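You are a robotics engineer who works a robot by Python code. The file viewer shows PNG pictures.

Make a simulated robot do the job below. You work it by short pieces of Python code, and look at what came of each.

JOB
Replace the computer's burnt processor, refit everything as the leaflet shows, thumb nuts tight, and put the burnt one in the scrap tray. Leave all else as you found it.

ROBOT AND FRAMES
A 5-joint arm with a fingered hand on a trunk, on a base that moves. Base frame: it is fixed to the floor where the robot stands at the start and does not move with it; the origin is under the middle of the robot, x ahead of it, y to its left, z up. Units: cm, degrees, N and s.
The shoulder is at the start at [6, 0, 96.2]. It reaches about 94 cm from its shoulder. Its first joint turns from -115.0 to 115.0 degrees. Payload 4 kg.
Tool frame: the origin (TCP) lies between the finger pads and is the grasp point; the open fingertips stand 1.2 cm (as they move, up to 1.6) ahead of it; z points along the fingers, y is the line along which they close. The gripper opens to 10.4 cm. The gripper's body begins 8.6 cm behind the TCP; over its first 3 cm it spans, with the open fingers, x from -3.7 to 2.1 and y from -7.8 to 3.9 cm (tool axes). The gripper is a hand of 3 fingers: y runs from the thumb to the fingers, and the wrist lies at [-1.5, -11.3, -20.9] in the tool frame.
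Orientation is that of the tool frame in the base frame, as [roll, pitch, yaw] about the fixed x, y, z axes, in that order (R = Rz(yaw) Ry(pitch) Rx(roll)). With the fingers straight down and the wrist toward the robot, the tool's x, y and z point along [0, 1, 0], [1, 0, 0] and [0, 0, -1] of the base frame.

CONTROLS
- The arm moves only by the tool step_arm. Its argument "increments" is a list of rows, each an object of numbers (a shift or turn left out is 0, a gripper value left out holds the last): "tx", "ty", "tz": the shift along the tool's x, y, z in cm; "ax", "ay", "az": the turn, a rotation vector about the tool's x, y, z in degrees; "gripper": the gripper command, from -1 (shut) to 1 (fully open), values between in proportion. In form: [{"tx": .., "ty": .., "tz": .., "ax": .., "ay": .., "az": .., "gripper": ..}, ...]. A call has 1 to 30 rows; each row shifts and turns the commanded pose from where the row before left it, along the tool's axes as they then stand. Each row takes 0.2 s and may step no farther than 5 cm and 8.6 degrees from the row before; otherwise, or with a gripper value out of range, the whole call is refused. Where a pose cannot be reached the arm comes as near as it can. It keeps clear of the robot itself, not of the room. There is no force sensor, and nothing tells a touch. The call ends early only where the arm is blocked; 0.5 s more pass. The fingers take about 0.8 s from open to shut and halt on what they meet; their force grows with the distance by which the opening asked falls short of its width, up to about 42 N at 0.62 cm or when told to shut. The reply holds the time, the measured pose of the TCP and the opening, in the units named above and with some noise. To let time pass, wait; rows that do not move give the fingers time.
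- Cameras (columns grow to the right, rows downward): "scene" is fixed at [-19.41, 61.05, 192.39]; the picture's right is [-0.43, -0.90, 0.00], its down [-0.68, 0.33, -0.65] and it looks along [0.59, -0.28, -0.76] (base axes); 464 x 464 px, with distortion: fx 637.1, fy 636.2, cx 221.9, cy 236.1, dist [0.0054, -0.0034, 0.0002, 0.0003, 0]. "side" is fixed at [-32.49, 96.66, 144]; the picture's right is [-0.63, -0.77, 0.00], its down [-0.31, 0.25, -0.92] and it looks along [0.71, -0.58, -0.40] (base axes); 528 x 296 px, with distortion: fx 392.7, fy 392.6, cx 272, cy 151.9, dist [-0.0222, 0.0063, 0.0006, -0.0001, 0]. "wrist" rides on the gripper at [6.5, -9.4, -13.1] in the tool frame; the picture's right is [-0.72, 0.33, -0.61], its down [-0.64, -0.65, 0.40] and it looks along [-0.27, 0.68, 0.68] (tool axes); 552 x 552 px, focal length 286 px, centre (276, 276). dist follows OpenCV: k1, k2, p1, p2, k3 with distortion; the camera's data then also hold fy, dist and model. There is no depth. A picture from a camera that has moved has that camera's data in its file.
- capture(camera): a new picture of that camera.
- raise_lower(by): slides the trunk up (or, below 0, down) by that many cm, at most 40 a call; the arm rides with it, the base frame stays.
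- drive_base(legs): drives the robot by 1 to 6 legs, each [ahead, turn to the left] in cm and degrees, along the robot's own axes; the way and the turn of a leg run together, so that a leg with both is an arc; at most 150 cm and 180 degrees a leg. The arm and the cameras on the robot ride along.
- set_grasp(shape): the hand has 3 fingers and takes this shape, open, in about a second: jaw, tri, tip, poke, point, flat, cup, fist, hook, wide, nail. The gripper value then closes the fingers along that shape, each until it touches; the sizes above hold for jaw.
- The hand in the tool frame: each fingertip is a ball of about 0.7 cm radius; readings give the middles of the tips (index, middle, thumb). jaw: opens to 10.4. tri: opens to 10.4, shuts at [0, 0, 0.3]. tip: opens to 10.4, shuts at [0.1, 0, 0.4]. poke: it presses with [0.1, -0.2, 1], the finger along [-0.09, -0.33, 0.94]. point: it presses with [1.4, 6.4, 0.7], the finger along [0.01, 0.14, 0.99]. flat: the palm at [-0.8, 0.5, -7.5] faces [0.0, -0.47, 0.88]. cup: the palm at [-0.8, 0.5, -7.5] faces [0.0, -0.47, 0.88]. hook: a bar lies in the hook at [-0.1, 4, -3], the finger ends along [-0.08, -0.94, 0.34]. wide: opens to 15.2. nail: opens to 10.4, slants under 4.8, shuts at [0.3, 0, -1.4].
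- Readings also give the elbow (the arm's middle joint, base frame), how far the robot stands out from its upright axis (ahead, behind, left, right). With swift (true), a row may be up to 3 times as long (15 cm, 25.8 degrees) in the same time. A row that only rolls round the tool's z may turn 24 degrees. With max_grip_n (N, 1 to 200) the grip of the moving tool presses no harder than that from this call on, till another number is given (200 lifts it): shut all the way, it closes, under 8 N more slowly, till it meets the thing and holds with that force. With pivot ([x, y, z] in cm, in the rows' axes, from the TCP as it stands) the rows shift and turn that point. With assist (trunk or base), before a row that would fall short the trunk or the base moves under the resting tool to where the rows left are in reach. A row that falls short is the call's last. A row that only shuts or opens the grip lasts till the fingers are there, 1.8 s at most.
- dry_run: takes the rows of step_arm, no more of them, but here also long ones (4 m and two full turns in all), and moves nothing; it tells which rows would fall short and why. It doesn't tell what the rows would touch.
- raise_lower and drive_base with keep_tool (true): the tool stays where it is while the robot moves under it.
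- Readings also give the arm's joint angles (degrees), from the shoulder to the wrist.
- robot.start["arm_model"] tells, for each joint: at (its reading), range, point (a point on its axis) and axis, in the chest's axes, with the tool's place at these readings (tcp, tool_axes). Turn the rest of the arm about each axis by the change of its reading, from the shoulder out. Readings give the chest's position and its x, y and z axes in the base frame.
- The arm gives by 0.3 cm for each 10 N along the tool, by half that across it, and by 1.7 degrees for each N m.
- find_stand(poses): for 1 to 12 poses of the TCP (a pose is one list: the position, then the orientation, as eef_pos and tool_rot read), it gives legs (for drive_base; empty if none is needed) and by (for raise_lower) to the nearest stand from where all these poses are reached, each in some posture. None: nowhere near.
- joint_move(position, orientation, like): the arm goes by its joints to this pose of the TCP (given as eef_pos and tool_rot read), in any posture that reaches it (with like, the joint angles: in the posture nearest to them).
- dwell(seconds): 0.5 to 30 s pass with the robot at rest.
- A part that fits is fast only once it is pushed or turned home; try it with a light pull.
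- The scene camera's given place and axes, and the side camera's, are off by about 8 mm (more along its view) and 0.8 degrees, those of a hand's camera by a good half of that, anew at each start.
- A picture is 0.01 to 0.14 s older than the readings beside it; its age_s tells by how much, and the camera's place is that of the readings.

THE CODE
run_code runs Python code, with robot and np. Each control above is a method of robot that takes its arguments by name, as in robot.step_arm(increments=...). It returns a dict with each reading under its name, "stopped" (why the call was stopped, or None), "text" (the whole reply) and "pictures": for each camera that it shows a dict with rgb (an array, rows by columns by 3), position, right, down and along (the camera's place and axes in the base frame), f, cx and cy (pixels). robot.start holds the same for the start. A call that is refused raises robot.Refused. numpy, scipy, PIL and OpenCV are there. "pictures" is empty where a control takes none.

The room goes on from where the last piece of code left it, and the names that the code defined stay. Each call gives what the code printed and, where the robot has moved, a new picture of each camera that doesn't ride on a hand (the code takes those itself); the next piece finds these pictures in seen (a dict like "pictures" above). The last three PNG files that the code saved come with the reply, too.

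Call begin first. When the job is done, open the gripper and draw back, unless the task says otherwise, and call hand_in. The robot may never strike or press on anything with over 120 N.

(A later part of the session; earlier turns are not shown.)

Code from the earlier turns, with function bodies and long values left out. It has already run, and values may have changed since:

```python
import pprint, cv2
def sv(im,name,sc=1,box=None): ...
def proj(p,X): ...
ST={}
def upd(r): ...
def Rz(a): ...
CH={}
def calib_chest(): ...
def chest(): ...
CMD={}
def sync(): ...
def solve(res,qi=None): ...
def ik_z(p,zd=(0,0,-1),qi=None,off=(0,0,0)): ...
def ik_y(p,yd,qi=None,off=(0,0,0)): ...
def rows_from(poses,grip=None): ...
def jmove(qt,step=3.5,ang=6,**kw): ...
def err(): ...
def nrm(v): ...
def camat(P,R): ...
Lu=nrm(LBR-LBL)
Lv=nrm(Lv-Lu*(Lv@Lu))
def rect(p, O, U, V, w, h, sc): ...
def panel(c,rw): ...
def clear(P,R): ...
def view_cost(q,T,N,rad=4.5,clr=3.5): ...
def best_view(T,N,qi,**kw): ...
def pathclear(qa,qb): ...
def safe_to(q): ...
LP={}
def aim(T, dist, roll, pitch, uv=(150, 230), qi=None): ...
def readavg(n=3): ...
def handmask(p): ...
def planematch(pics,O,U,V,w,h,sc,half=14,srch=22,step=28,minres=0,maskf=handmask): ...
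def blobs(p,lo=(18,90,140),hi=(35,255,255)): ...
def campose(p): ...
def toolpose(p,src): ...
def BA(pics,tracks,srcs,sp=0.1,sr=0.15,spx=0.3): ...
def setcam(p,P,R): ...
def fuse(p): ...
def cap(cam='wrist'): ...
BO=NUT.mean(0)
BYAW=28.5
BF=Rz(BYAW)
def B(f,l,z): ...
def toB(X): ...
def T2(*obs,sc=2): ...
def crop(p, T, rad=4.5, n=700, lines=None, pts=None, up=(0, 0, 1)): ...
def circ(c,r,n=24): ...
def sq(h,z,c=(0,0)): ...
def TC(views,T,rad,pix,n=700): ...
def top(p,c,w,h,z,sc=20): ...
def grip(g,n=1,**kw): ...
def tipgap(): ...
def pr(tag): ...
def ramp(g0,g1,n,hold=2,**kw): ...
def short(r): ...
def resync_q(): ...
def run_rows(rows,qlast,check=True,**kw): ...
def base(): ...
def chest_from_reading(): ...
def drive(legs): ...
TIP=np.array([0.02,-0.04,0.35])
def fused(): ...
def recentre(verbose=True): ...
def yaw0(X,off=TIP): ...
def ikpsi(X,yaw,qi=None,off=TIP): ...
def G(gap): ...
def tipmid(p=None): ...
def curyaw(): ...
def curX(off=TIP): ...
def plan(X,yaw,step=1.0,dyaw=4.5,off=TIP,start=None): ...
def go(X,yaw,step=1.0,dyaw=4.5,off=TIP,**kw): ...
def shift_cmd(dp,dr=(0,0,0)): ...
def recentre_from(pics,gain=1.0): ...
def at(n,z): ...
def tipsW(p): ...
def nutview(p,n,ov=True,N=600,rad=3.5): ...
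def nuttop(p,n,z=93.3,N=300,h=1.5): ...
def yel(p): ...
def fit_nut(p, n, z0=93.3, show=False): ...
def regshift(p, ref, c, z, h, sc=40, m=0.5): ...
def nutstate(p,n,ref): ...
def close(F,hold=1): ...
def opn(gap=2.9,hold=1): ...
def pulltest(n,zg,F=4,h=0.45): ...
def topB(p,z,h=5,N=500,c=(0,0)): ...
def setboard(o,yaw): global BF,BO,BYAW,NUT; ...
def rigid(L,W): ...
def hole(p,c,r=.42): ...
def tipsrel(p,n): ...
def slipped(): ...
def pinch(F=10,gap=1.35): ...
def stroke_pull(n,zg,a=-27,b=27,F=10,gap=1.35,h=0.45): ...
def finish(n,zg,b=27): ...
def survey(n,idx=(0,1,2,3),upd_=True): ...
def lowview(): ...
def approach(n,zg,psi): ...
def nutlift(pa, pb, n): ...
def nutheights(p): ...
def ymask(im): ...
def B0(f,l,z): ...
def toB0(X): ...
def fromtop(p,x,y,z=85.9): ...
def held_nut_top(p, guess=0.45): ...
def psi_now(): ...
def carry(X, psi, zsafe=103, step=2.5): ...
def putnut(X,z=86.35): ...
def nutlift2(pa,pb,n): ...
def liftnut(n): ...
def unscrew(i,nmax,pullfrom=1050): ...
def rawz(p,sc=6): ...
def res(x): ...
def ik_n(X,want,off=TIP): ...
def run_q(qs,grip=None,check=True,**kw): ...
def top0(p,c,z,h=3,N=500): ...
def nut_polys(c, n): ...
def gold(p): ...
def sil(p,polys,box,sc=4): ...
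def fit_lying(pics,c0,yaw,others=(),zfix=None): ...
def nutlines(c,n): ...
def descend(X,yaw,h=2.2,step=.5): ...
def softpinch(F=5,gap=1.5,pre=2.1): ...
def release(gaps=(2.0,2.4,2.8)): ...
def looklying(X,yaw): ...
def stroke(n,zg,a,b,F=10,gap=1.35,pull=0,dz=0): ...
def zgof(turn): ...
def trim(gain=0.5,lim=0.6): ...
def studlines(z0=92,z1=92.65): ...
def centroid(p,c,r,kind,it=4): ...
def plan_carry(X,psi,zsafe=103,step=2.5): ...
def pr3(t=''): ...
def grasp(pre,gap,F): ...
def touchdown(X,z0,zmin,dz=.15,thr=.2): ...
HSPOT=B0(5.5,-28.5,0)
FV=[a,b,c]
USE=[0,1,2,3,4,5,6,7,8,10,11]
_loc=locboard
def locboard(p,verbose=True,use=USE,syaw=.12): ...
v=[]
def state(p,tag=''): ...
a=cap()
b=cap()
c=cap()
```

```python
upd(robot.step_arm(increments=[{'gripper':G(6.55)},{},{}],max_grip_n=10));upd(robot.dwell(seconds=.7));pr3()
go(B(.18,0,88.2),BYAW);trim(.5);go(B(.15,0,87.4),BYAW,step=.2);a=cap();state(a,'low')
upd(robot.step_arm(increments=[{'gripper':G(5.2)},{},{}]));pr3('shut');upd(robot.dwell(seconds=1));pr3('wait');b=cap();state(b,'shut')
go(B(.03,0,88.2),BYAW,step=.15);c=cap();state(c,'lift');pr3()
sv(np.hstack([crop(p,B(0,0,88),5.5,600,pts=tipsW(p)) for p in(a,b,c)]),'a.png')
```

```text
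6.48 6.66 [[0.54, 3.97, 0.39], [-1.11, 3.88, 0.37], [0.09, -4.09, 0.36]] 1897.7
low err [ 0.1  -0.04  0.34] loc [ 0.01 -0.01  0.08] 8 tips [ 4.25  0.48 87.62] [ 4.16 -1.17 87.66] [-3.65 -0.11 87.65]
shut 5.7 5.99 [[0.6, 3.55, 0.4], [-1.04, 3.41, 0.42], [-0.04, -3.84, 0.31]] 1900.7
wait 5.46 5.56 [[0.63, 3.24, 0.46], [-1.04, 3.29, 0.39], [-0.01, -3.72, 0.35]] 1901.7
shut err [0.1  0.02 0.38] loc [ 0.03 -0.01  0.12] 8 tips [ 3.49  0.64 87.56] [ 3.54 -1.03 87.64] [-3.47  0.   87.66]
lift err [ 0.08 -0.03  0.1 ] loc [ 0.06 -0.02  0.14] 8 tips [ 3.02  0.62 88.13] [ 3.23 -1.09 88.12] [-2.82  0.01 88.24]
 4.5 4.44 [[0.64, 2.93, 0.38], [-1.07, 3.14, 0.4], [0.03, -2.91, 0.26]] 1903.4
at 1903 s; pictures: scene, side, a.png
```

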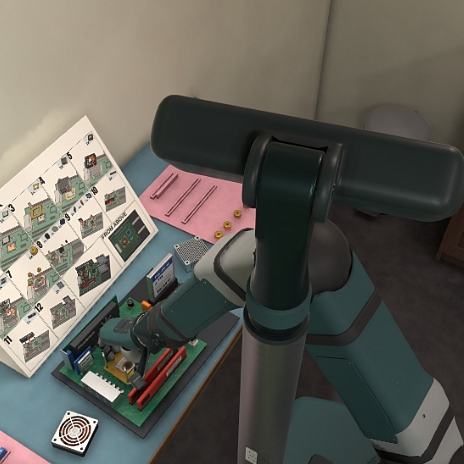

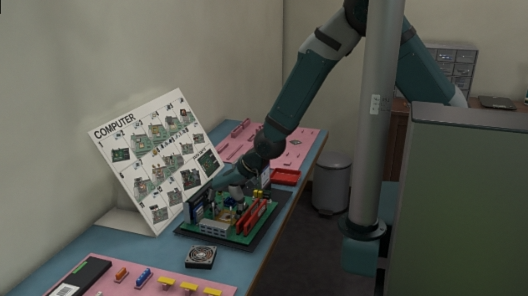

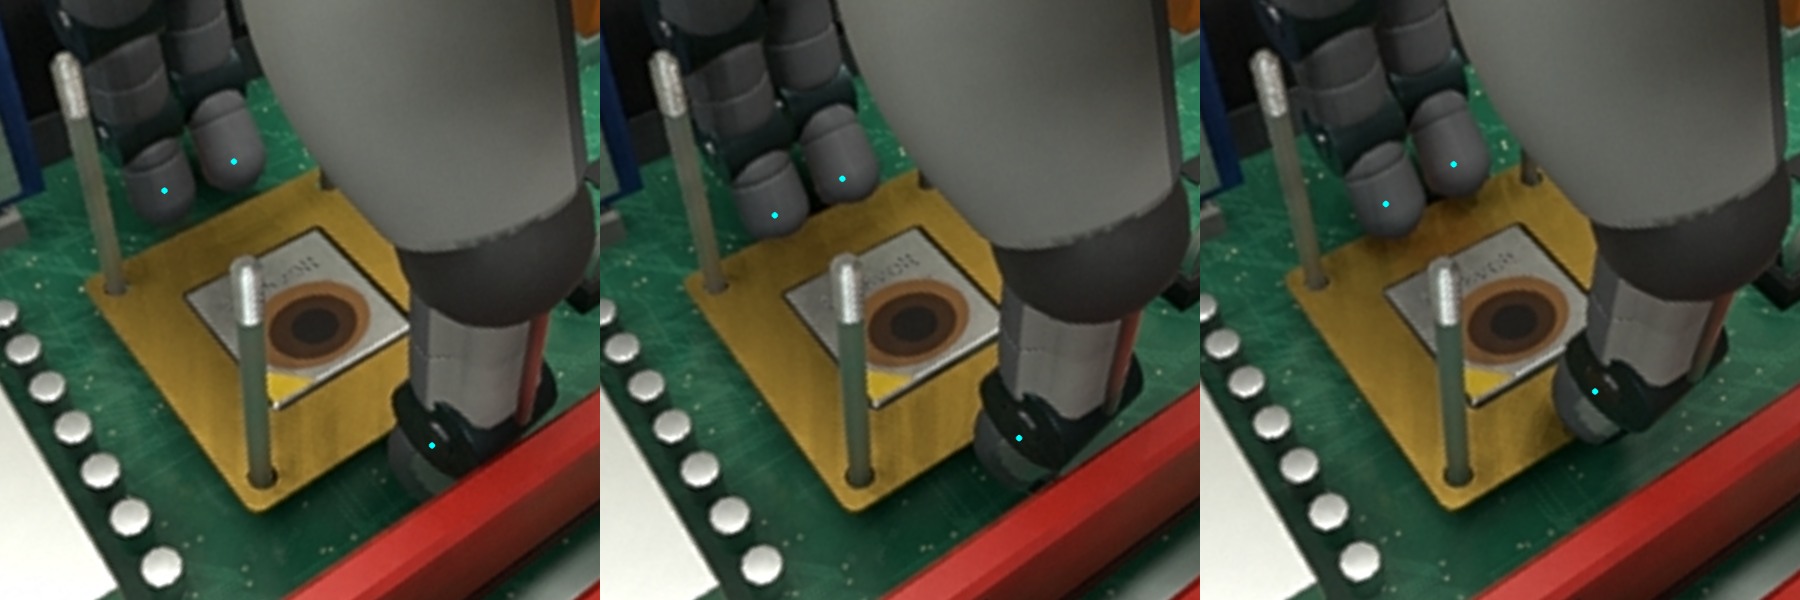

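```python
go(B(0,0,95),BYAW,step=.8);trim(.5);upd(robot.step_arm(increments=[{'gripper':G(3.5)},{},{}]))
def fixed(p,syaw=.12):
    x,n=locboard(p,False,syaw=syaw);q=dict(p);Rr=Rz(-x[3])
    q['position']=BO+Rr@(p['position']-x[:3]-BO)
    for k in('right','down','along'):q[k]=Rr@p[k]
    P,R=p['tool'];q['tool']=(BO+Rr@(P-x[:3]-BO),Rr@R);return q
go(B(-1,-3,97),yaw0(B(0,0,97))+25,step=1.5);d=cap();go(B(0,0,97),BYAW,step=1.5)
V=[fixed(p) for p in(FV[0],FV[1],FV[2],d)]
def planez(V,c,h,zs,sc=30,hp=True):
    out=[]
    for z in zs:
        ims=[]
        for p in V:
            g=dict(p);g['rgb']=cv2.cvtColor(p['rgb'],cv2.COLOR_RGB2GRAY).astype(np.float32);im=rect(g,B(c[0]+h[0],c[1]+h[1],z),-BF[:,1],-BF[:,0],2*h[1],2*h[0],sc)
            im=cv2.GaussianBlur(im,(0,0),1.5)-cv2.GaussianBlur(im,(0,0),6);ims.append(((im-im.mean())/im.std()).ravel())
        C=np.corrcoef(ims);out.append(C[np.triu_indices(len(V),1)].mean())
    return zs[int(np.argmax(out))].round(2),round(max(out),2)
zs=np.arange(86.3,88.2,.02)
print('pcb back',planez(V,(4.3,1.0),(.7,.9),zs),'pcb left',planez(V,(0,3.7),(2,.4),zs),'cpu top',planez(V,(0,0),(1.3,.9),zs),'frame back edge',planez(V,(3.0,0.3),(.3,1.2),zs),'frame left edge',planez(V,(1.2,3.0),(1,.3),zs))
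sv(np.hstack([crop(V[3],B(0,0,87.5),4.5,800),crop(V[3],B(0,0,87.5),4.5,800,lines=[sq(3.05,87.5)])]),'a.png')
```

```text
pcb back (np.float64(86.96), np.float64(0.8)) pcb left (np.float64(86.94), np.float64(0.86)) cpu top (np.float64(87.6), np.float64(0.95)) frame back edge (np.float64(87.46), np.float64(0.98)) frame left edge (np.float64(87.62), np.float64(0.92))
at 1911 s; pictures: scene, side, a.png
```

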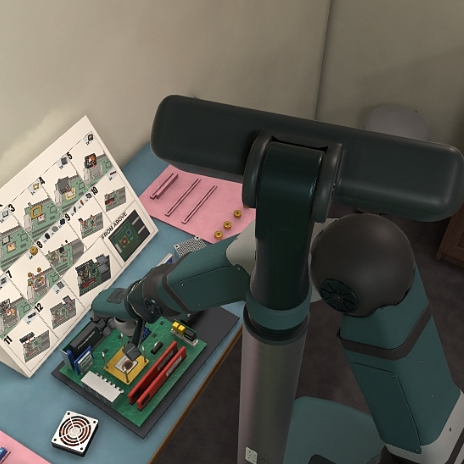

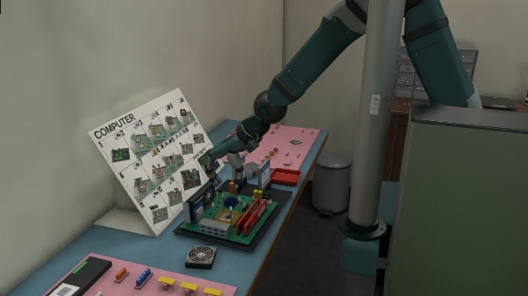

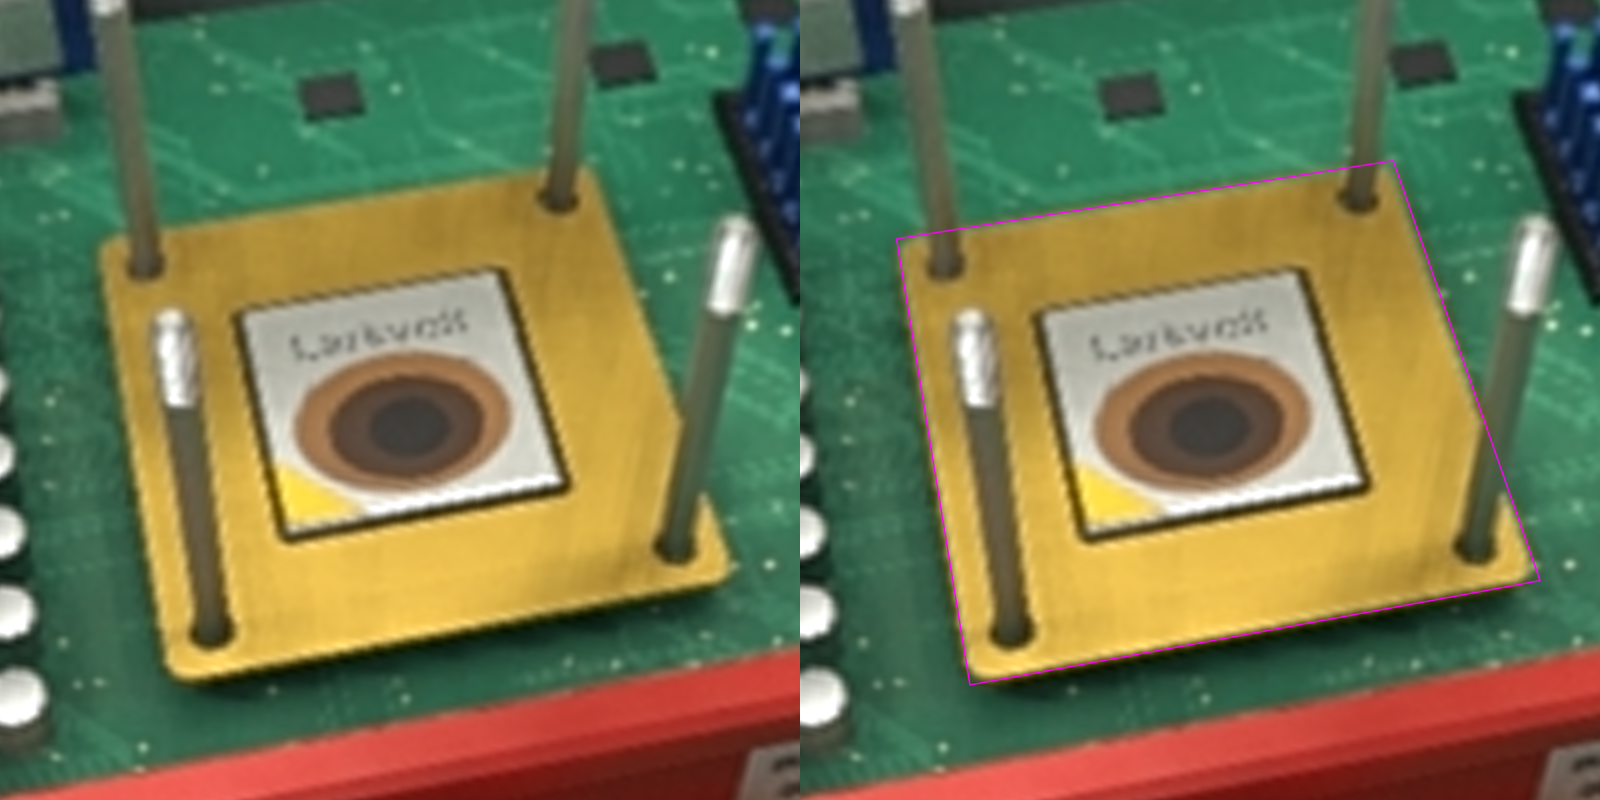

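```python
upd(robot.step_arm(increments=[{'gripper':G(6.55)},{},{}],max_grip_n=10));upd(robot.dwell(seconds=.7))
go(B(.18,0,91),BYAW);trim(.5);go(B(.18,0,88.4),BYAW,step=.5);trim(.5);go(B(.1,0,87.45),BYAW,step=.2);a=cap();state(a,'low');ref=fixed(a)
def framemove(p):
    q=fixed(p);return [(regshift(q,ref,B(f,l,0),87.5,.75,sc=50,m=.6)[0]@BF)[:2] for f,l in((2.7,2.9),(-2.8,2.9))]
upd(robot.step_arm(increments=[{'gripper':G(5.3)},{},{}]));upd(robot.dwell(seconds=1));pr3('wait');v=[]
for z in(87.45,87.6,87.7,87.8,87.9,88.0):
    go(B(.03,0,z),BYAW);p=cap();state(p,z);print('     ',ST['finger_gap'],framemove(p));v.append(crop(fixed(p),B(0,.5,88),5,500))
sv(np.vstack([np.hstack(v[:3]),np.hstack(v[3:])]),'a.png')
```

```text
low err [ 0.07 -0.03  0.36] loc [-0.01 -0.01  0.14] 8 tips [ 4.17  0.64 87.62] [ 4.26 -1.18 87.61] [-3.84 -0.02 87.73]
wait 5.53 5.67 [[0.53, 3.55, 0.38], [-1.11, 3.47, 0.39], [0.0, -3.52, 0.36]] 1919.7
87.45 err [ 0.11 -0.01  0.29] loc [ 0.03 -0.01  0.04] 8 tips [ 3.7   0.52 87.67] [ 3.62 -1.12 87.67] [-3.37 -0.02 87.68]
      5.53 [array([0.04, 0.01]), array([0.13, 0.03])]
87.6 err [ 0.13 -0.01  0.17] loc [ 0.05 -0.01  0.07] 8 tips [ 3.7   0.52 87.67] [ 3.62 -1.12 87.67] [-3.37 -0.02 87.69]
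      5.53 [array([0.05, 0.01]), array([0.13, 0.03])]
87.7 err [ 0.09 -0.04  0.06] loc [ 0.01 -0.04  0.06] 8 tips [ 3.69  0.51 87.67] [ 3.61 -1.13 87.67] [-3.38 -0.02 87.7 ]
      5.53 [array([0.04, 0.01]), array([0.13, 0.03])]
87.8 err [-0.03 -0.03  0.11] loc [-0.04  0.01  0.17] 8 tips [ 3.63  0.48 87.7 ] [ 3.55 -1.16 87.71] [-3.44 -0.06 87.74]
      5.49 [array([ 0.01, -0.01]), array([ 0.05, -0.01])]
87.9 err [-0.1   0.03  0.08] loc [-0.07  0.06  0.18] 8 tips [ 3.44  0.59 87.75] [ 3.51 -1.16 87.77] [-3.31 -0.15 87.87]
      5.42 [array([-0.  , -0.02]), array([ 0.01, -0.03])]
88.0 err [-0.05  0.02  0.13] loc [0.   0.   0.16] 8 tips [ 3.36  0.63 87.96] [ 3.31 -1.08 87.88] [-3.3  -0.03 88.06]
      5.17 [array([-0.  , -0.01]), array([-0.  , -0.02])]
at 1922 s; pictures: scene, side, a.png
```

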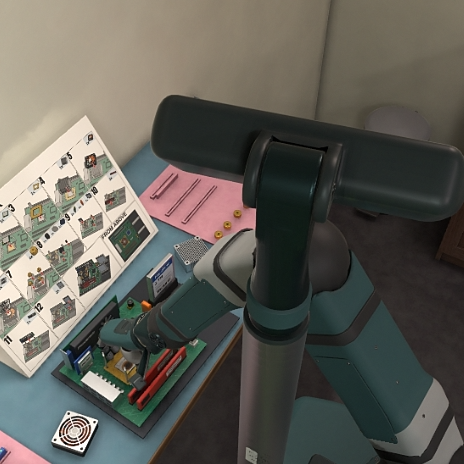

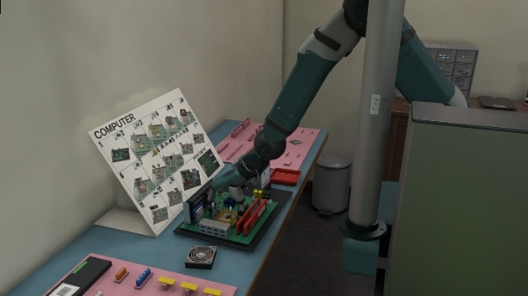

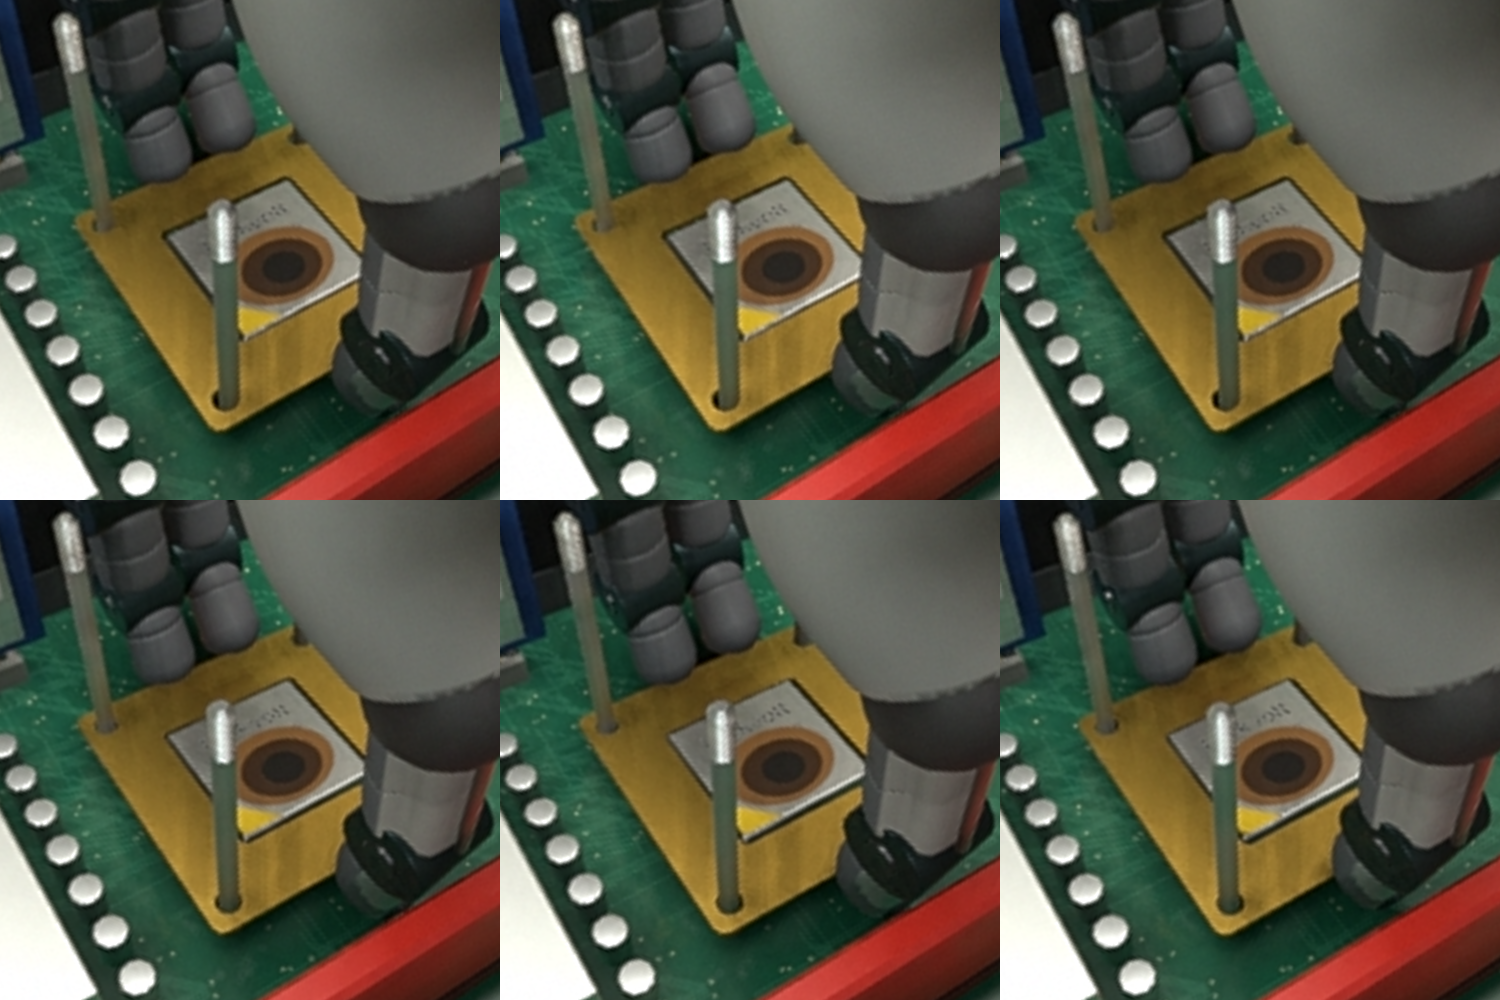

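```python
def gp(gap,F=None,wait=.7):
    kw={} if F is None else dict(max_grip_n=F)
    upd(robot.step_arm(increments=[{'gripper':G(gap)},{},{}],**kw));upd(robot.dwell(seconds=max(.5,wait)))
def ikp(X,yaw,pitch,off=TIP):
    # pitch>0 raises the finger side, lowers the thumb
    c=np.cos(np.radians(pitch));q,e=ik_y(X,[c*np.cos(np.radians(yaw)),c*np.sin(np.radians(yaw)),np.sin(np.radians(pitch))],None,off);assert e<1e-3;return q
def gop(X,yaw,pitch,step=.3,**kw):
    X0=curX();n=max(1,int(np.ceil(np.linalg.norm(X-X0)/step)));run_q([ikp(X0+(X-X0)*k/n,yaw,pitch) for k in range(1,n+1)],**kw)
gp(6.5,3);gop(B(.15,0,88.5),BYAW,.7);trim(.5);gop(B(.12,0,87.62),BYAW,.7,.2);a=cap();state(a,'low')
gp(5.85);pr3();b=cap();state(b,'grip');gop(B(0,0,87.55),BYAW,.7);b=cap();state(b,'centre');pr3();v=[crop(fixed(b),B(0,.5,88),5,500)]
for z in(88.0,88.5):
    gop(B(0,0,z),BYAW,.7,.25);p=cap();state(p,z);print('     ',ST['finger_gap'],framemove(p));v.append(crop(fixed(p),B(0,.5,88),5,500))
sv(np.hstack(v),'a.png')
```

```text
low err [ 0.04 -0.04  0.18] loc [-0.11  0.06  0.12] 8 tips [ 4.25  0.38 87.65] [ 4.33 -1.25 87.69] [-3.62 -0.11 87.69]
 5.8 5.97 [[0.62, 3.72, 0.47], [-1.11, 3.72, 0.35], [0.08, -3.65, 0.2]] 1928.2
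grip err [-0.11 -0.01  0.17] loc [-0.02  0.03  0.1 ] 8 tips [ 3.79  0.55 87.6 ] [ 3.79 -1.17 87.73] [-3.58  0.02 87.81]
centre err [ 0.01 -0.02  0.24] loc [-0.02  0.03  0.11] 8 tips [ 3.79  0.56 87.6 ] [ 3.79 -1.17 87.73] [-3.58  0.02 87.79]
 5.8 5.97 [[0.62, 3.72, 0.47], [-1.11, 3.72, 0.35], [0.08, -3.65, 0.2]] 1928.6
88.0 err [-0.1  -0.11 -0.03] loc [-0.02 -0.03  0.13] 8 tips [ 3.68  0.52 87.76] [ 3.68 -1.21 87.9 ] [-3.55 -0.05 87.86]
      5.72 [array([ 0.03, -0.02]), array([0.11, 0.02])]
88.5 err [-0.08 -0.08  0.07] loc [-0.03 -0.11  0.22] 8 tips [ 3.71  0.62 88.26] [ 3.57 -1.09 88.34] [-3.75  0.07 88.36]
      5.83 [array([ 0.06, -0.03]), array([0.12, 0.03])]
at 1931 s; pictures: scene, side, a.png
```

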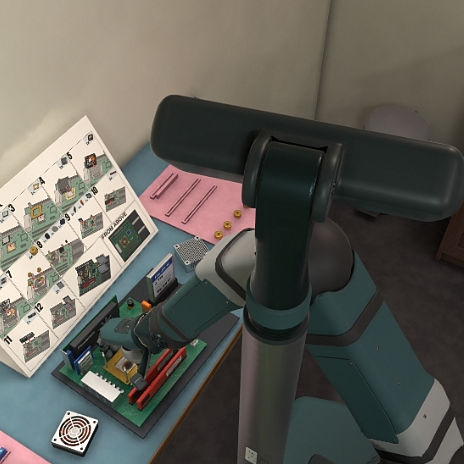

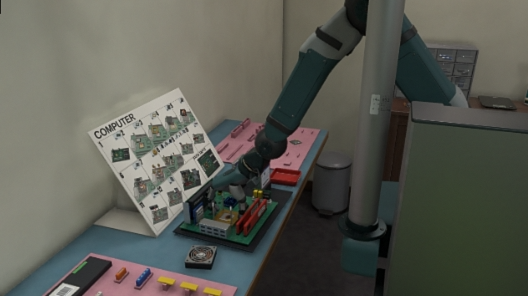

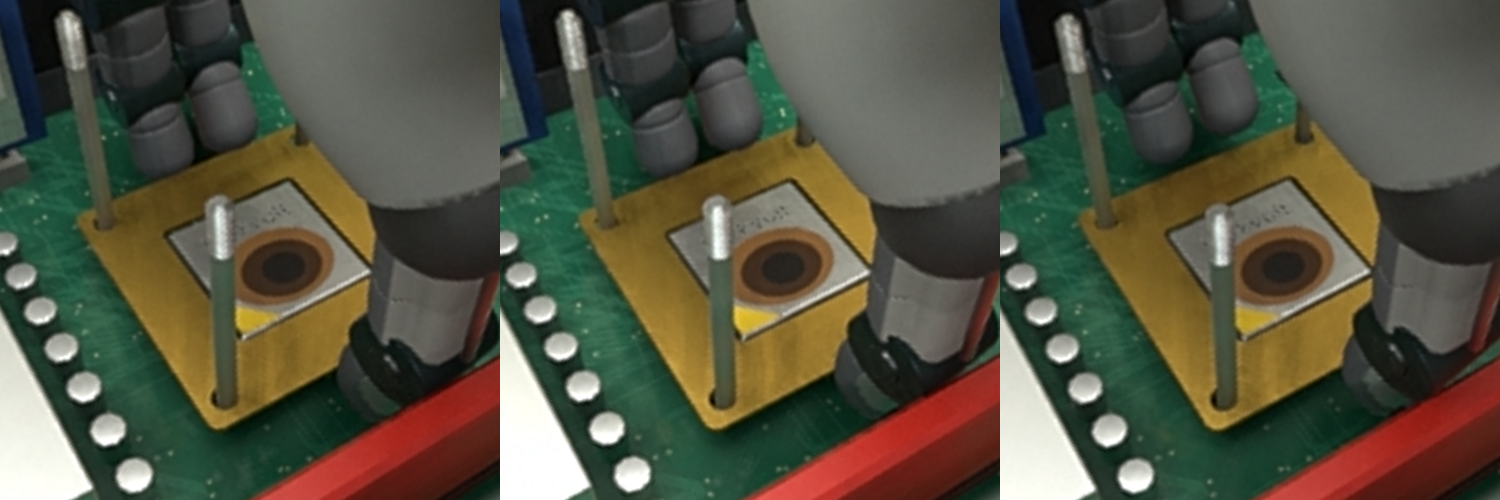

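```python
go(B(0,0,96),BYAW,step=.8);trim(.5);go(B(-5.5,-5,98),yaw0(B(-5.5,-5,98)),step=1.5);a=fixed(cap());go(B(-7,-6,98),curyaw()-30);b=fixed(cap());go(B(-7,-6,98),curyaw()+55);c=fixed(cap());RV=[a,b,c]
go(B(-7,-6,104),yaw0(B(-7,-6,104)),step=2)
def topR(p,f0,f1,l0,l1,z,sc): return rect(p,B(f1,l1,z),-BF[:,1],-BF[:,0],l1-l0+1e-6,f1-f0+1e-6,sc)
sv(np.vstack([topR(p,-9,-4,-9,7,89.9,80) for p in RV]),'a.png')
def faceR(p,f,l0,l1,z0,z1,sc): return rect(p,B(f,l1,z1),-BF[:,1],np.array([0,0,-1.]),l1-l0+1e-6,z1-z0+1e-6,sc)
sv(np.vstack([faceR(c,-5.85,-9,7,86,91,80),faceR(c,-8.1,-9,7,86,91,80)]),'b.png')
T=panel(1,0);sv(rect(LP[1,0],T-Lu*1.7+Lv*0,Lu,-Lv,4,3.2,250),'c.png')
```

```text
at 1941 s; pictures: scene, side, a.png, b.png, c.png
```

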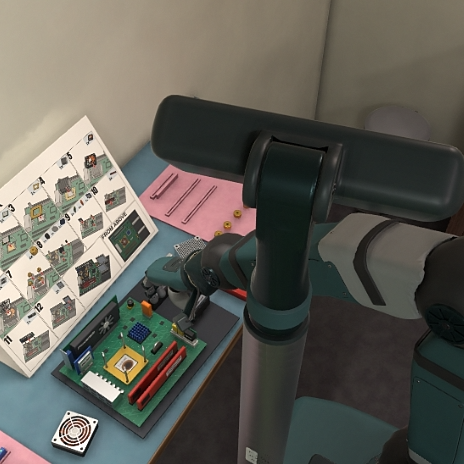

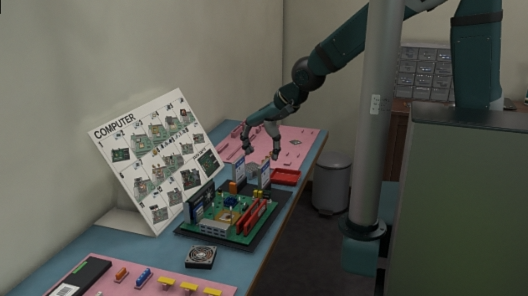

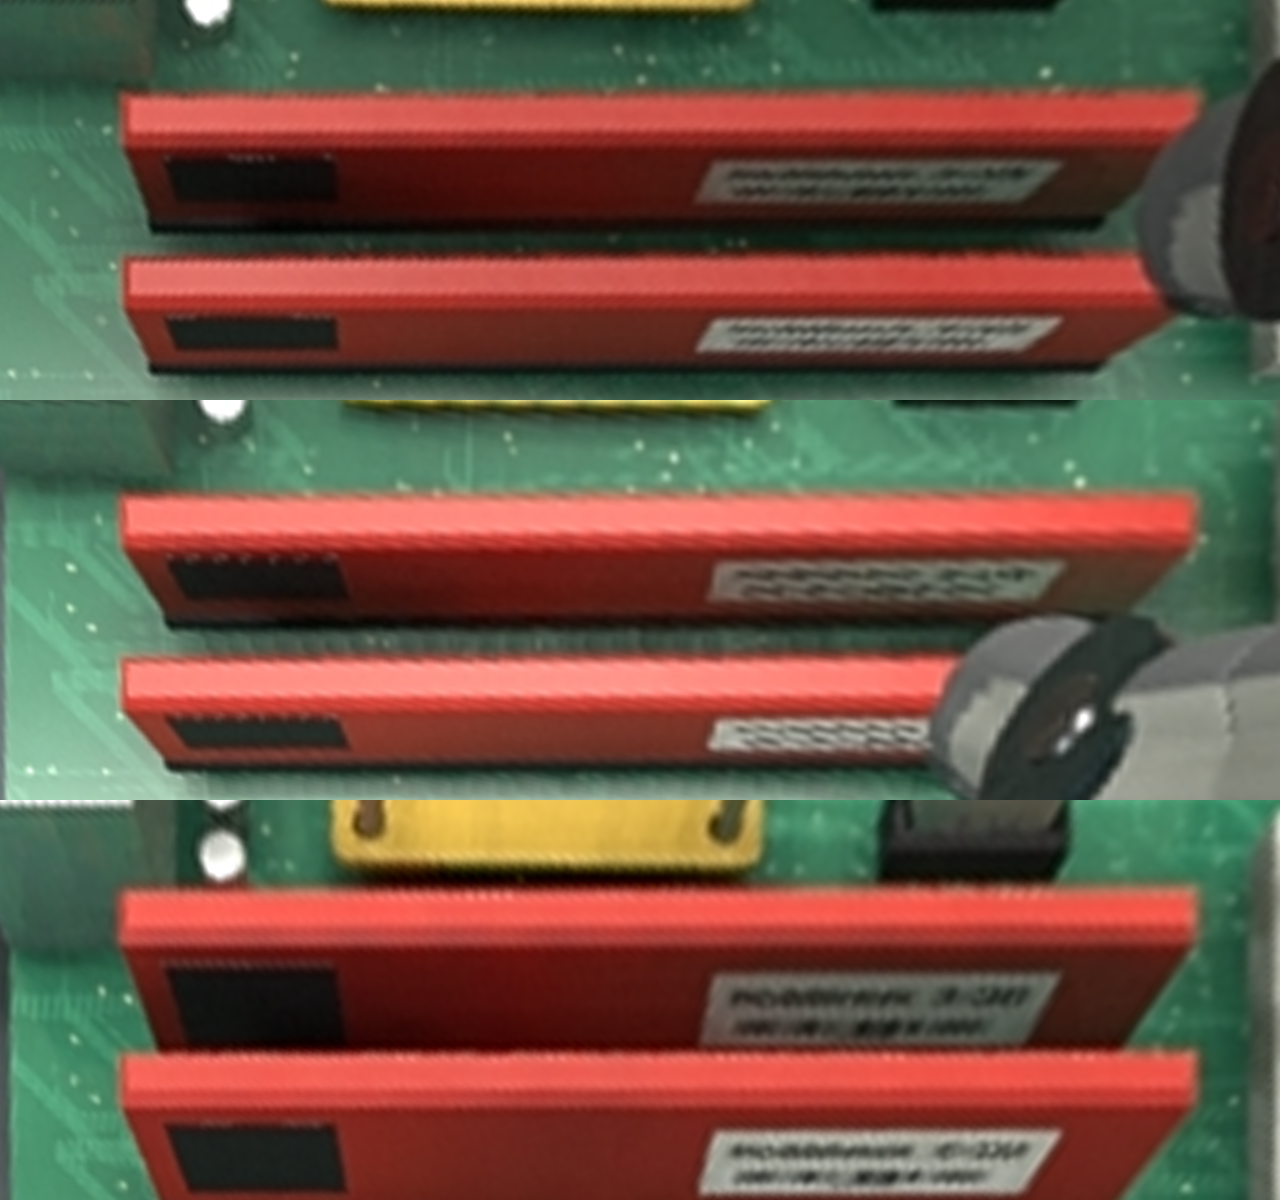

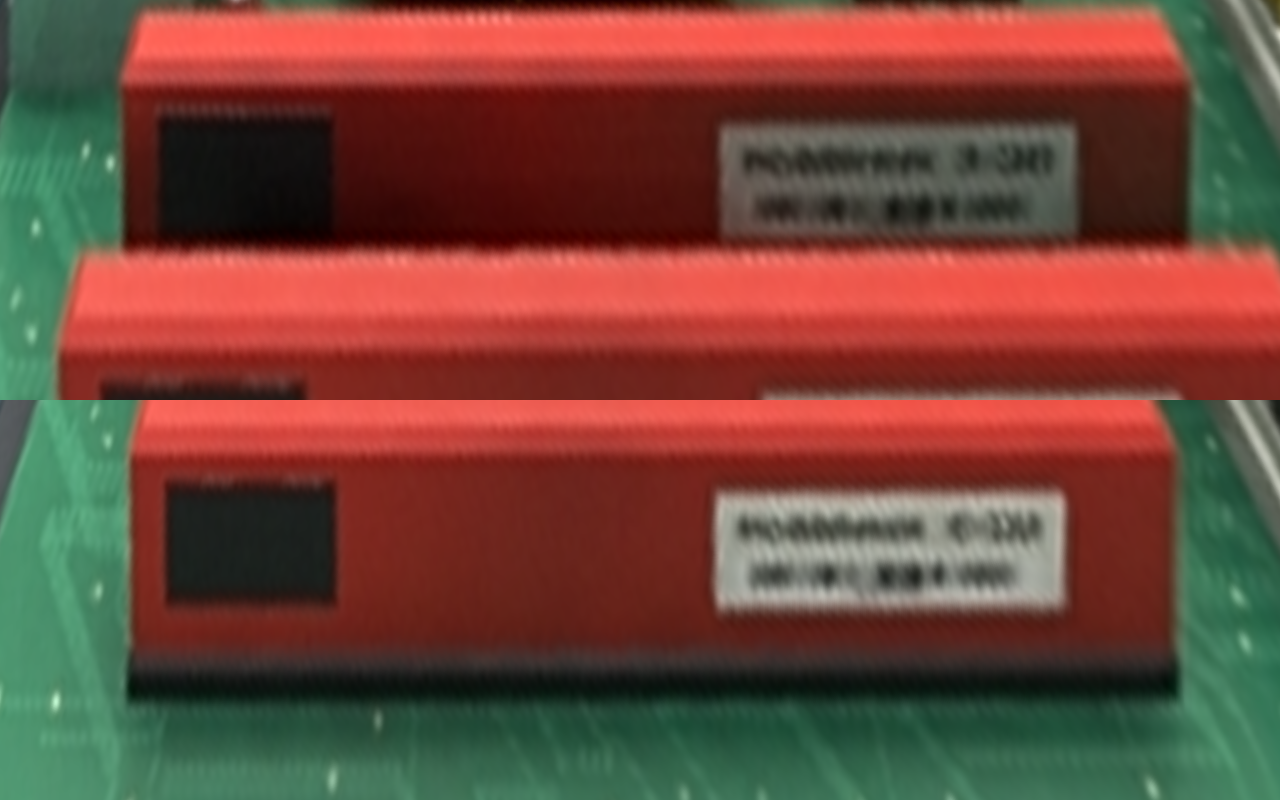

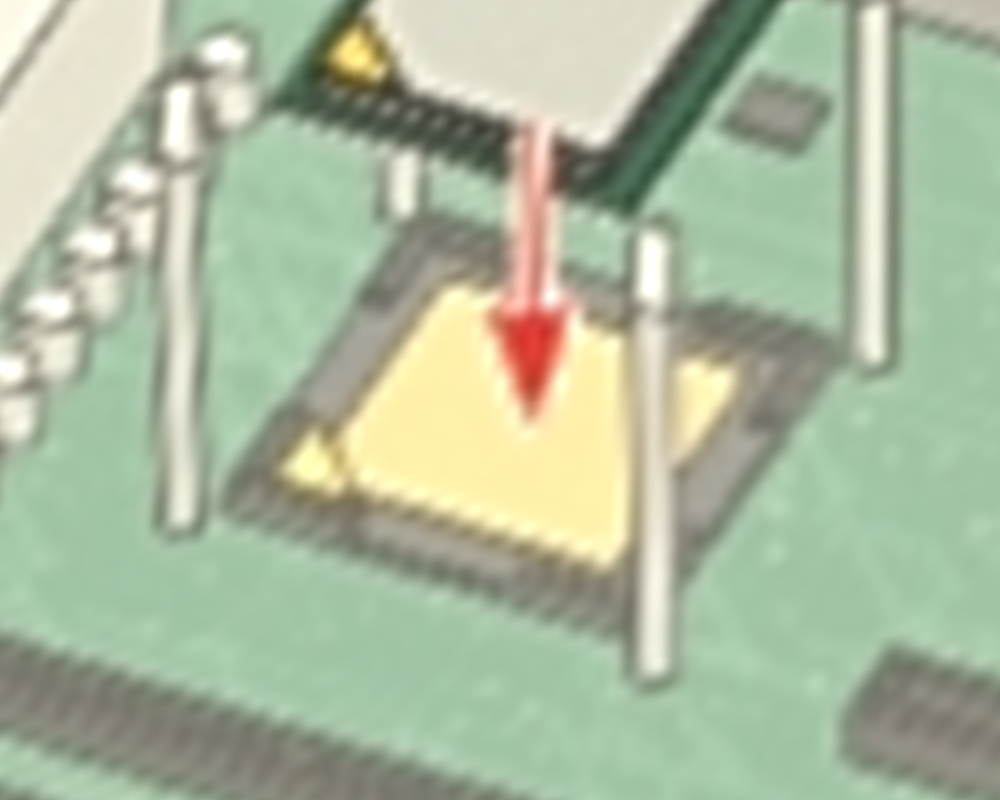

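```python
carry(B(-16,8,112),0,zsafe=108);upd(robot.set_grasp(shape='nail'));v=[];w=[];NT_={}
for gap in(7.2,6.7,6.3,5.9,5.5,5.1,4.7,4.2,3.7,3.2):
    gp(gap,5,1.2);t=np.array(ST['fingertips']);NT_[gap]=t;pr3(gap)
    if gap in(6.7,5.9,4.7,3.7):
        p=cap();d=cap('side');uv=proj(d,CMD['p']+[0,0,2]).round().astype(int);v.append(cv2.resize(d['rgb'][uv[1]-30:uv[1]+30,uv[0]-45:uv[0]+45],None,fx=8,fy=8,interpolation=cv2.INTER_CUBIC));w.append(crop(p,tipmid(p),5,450,pts=tipsW(p)[::2]))
sv(np.vstack([np.hstack(v[:2]),np.hstack(v[2:])]),'a.png');sv(np.hstack(w),'b.png');print(np.linalg.norm(CMD['p']-d['position']),curyaw())
```

```text
Traceback (most recent call last):
  File "code98", line 2, in <module>
    carry(B(-16,8,112),0,zsafe=108);upd(robot.set_grasp(shape='nail'));v=[];w=[];NT_={}
    ~~~~~^^^^^^^^^^^^^^^^^^^^^^^^^^
  File "code49", line 24, in carry
    Y=car(a+(b-a)*k/n);qi=ikpsi(Y,yaw0(Y)+pa+(pb-pa)*k/n,qi);qs.append(qi)
                          ~~~~~^^^^^^^^^^^^^^^^^^^^^^^^^^^^^
  File "code25", line 14, in ikpsi
    assert e<1e-3,(e,q);return q
           ^^^^^^
AssertionError: (np.float64(0.007754276360943389), array([-94.71, -18.  , 134.02,  26.99,  -0.  ]))
at 1941 s; pictures: none, as the robot has not moved
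```

```python
carry(B(-6,8,110),0,zsafe=106);upd(robot.set_grasp(shape='nail'));v=[];w=[];NT_={}
for gap in(7.2,6.7,6.3,5.9,5.5,5.1,4.7,4.2,3.7,3.2):
    gp(gap,5,1.2);t=np.array(ST['fingertips']);NT_[gap]=t;pr3(gap)
    if gap in(6.7,5.9,4.7,3.7):
        p=cap();d=cap('side');uv=proj(d,CMD['p']+[0,0,2]).round().astype(int);v.append(cv2.resize(d['rgb'][uv[1]-30:uv[1]+30,uv[0]-45:uv[0]+45],None,fx=8,fy=8,interpolation=cv2.INTER_CUBIC));w.append(crop(p,tipmid(p),5,450,pts=tipsW(p)[::2]))
sv(np.vstack([np.hstack(v[:2]),np.hstack(v[2:])]),'a.png');sv(np.hstack(w),'b.png');print(np.linalg.norm(CMD['p']-d['position']),curyaw())
```

```text
7.2 7.21 7.24 [[-0.07, 4.33, 0.39], [-0.88, -0.44, -4.73], [-0.02, -4.31, 0.27]] 1947.4
6.7 6.99 5.72 [[-0.01, 3.49, 0.18], [-0.99, -0.35, -5.64], [0.0, -3.63, 0.19]] 1949.9
6.3 6.65 5.41 [[-0.09, 3.26, -0.24], [-0.93, -0.3, -5.69], [-0.14, -3.55, -0.01]] 1953.0
5.9 5.91 5.88 [[-0.01, 3.61, -0.62], [-1.0, -0.4, -4.68], [0.04, -3.67, -0.58]] 1955.2
5.5 5.54 5.36 [[-0.03, 3.34, -0.77], [-0.85, -0.42, -4.78], [-0.02, -3.42, -0.91]] 1957.7
5.1 5.17 5.08 [[0.11, 3.25, -1.22], [-0.9, -0.41, -4.61], [0.06, -3.23, -1.16]] 1960.2
4.7 4.68 4.72 [[0.08, 3.03, -1.45], [-0.9, -0.41, -4.61], [0.09, -3.09, -1.47]] 1963.0
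4.2 4.32 4.23 [[0.09, 2.77, -1.4], [-0.9, -0.41, -4.61], [0.03, -2.86, -1.54]] 1965.2
3.7 3.7 3.66 [[0.26, 2.48, -1.37], [-0.9, -0.41, -4.61], [0.08, -2.58, -1.5]] 1967.5
3.2 3.21 3.33 [[0.18, 2.35, -1.42], [-0.9, -0.41, -4.61], [0.14, -2.38, -1.49]] 1969.8
83.83547734122038 38.18575208984583
at 1970 s; pictures: scene, side, a.png, b.png
```

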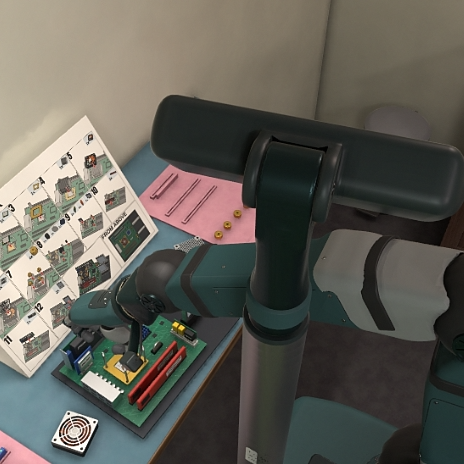

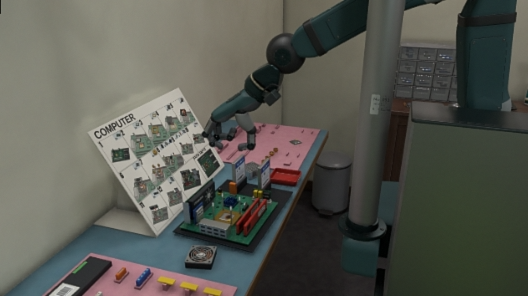

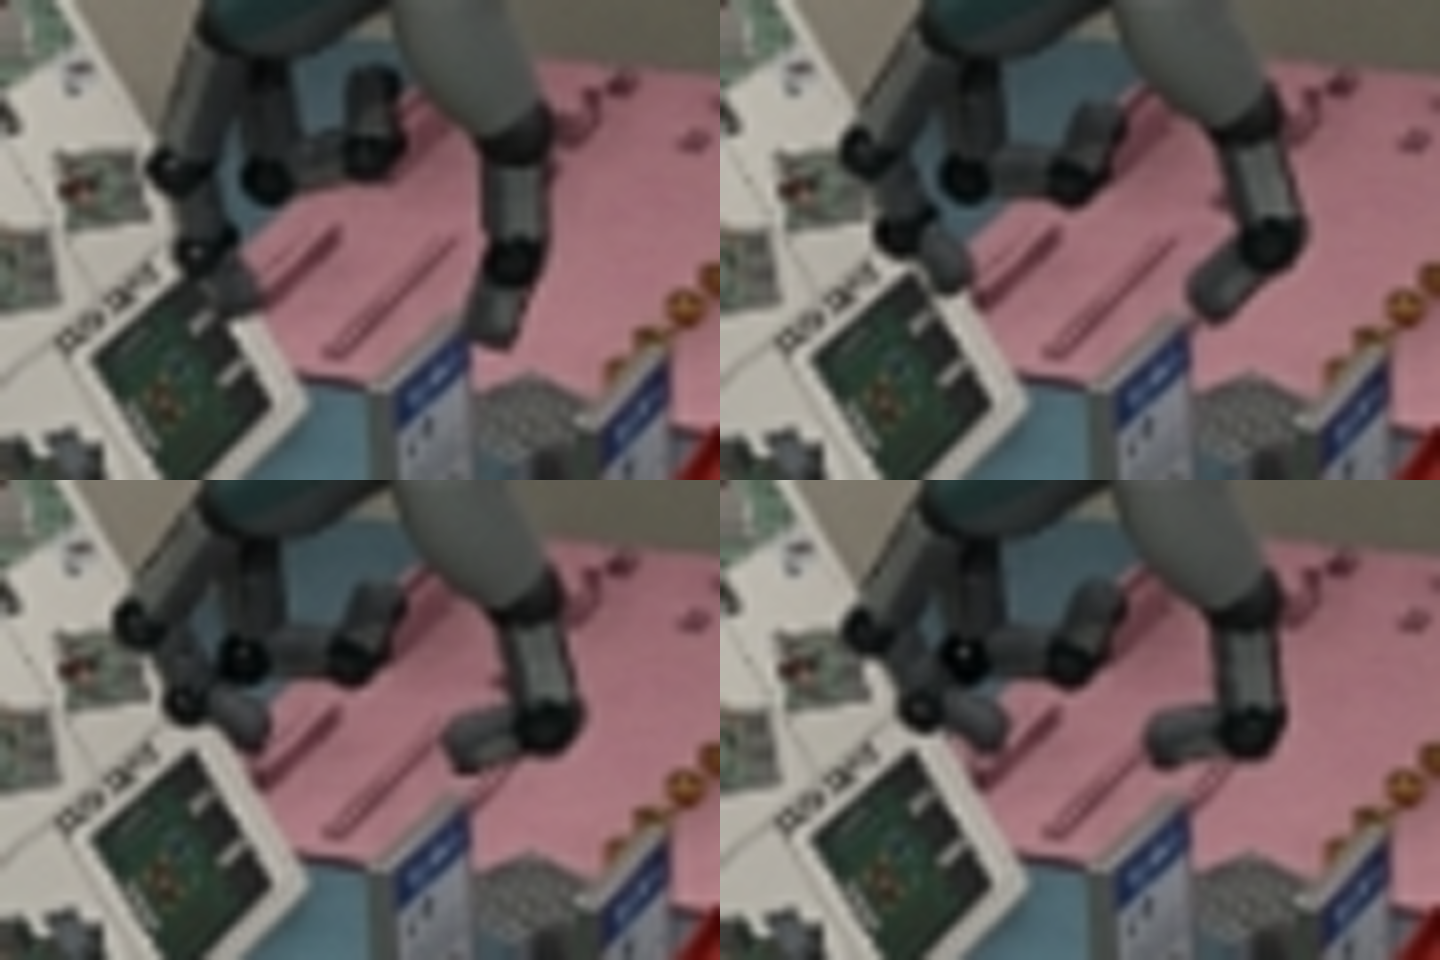

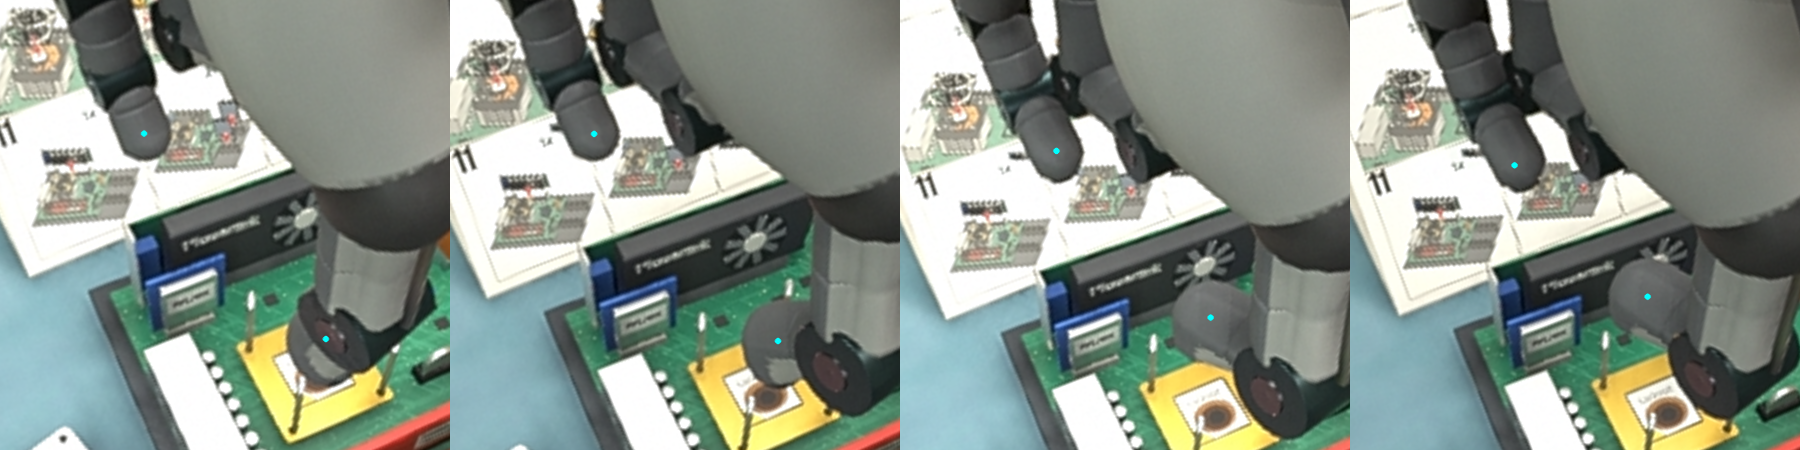

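```python
S_CH=(CH['c'].copy(),CH['yaw']);NCPU=np.array([70.0,0.02,85.7]);NAIL=np.array([0.13,-0.04,-1.45])
def leg_for(X,yaw,off=TIP):
    c0=CH['c'].copy();h=CH['C'][:,0];sh=c0+CH['C']@[6,0,0];u=np.array([np.cos(np.radians(yaw)),np.sin(np.radians(yaw))]);nl=np.array([-u[1],u[0]])
    # arm plane lies 1.5+off_x to the right of the grasp point
    return ((np.array(X[:2])-sh[:2])@nl-(1.5+off[0]))/(h[:2]@nl)
d=leg_for(NCPU,-8.3,NAIL);print(d)
carry(B(0,-5,106),0,zsafe=106);drive([[d,0]]);resync_q();recentre();print(yaw0(NCPU,NAIL))
gp(4.75,5,1);pr3()
carry(at(NCPU,92)+Rz(-8.3)@[-1,-4,0],0,zsafe=102);a,_=trim(.8,1.2);go(curX(),curyaw()-30);b=cap();go(curX(),curyaw()+60);c=cap();go(curX(),curyaw()-30)
def topW(p,X,yaw,z,h=3,N=600): return rect(p,at(X,z)+Rz(yaw)@[h,h,0],-Rz(yaw)[:,1],-Rz(yaw)[:,0],2*h,2*h,N/(2*h)+1e-6)
sv(np.hstack([topW(p,NCPU,-8.3,85.7) for p in(a,b,c)]),'a.png');CV=[a,b,c]
```

```text
21.038299666305775
stopped None chest [  4.57  12.46 112.13] -56.94 shoulder B [-50.2  -21.85 112.13] err (array([-0.26, -0.17,  0.02]), array([-0.05, -0.13,  0.02]))
recentre [-0.02  0.02  0.01] [ 0.05 -0.   -0.04] 0.004
-8.304217796305531
 4.8 4.75 [[0.06, 3.11, -1.39], [-0.9, -0.41, -4.61], [0.12, -3.04, -1.4]] 1976.2
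at 1987 s; pictures: scene, side, a.png
```

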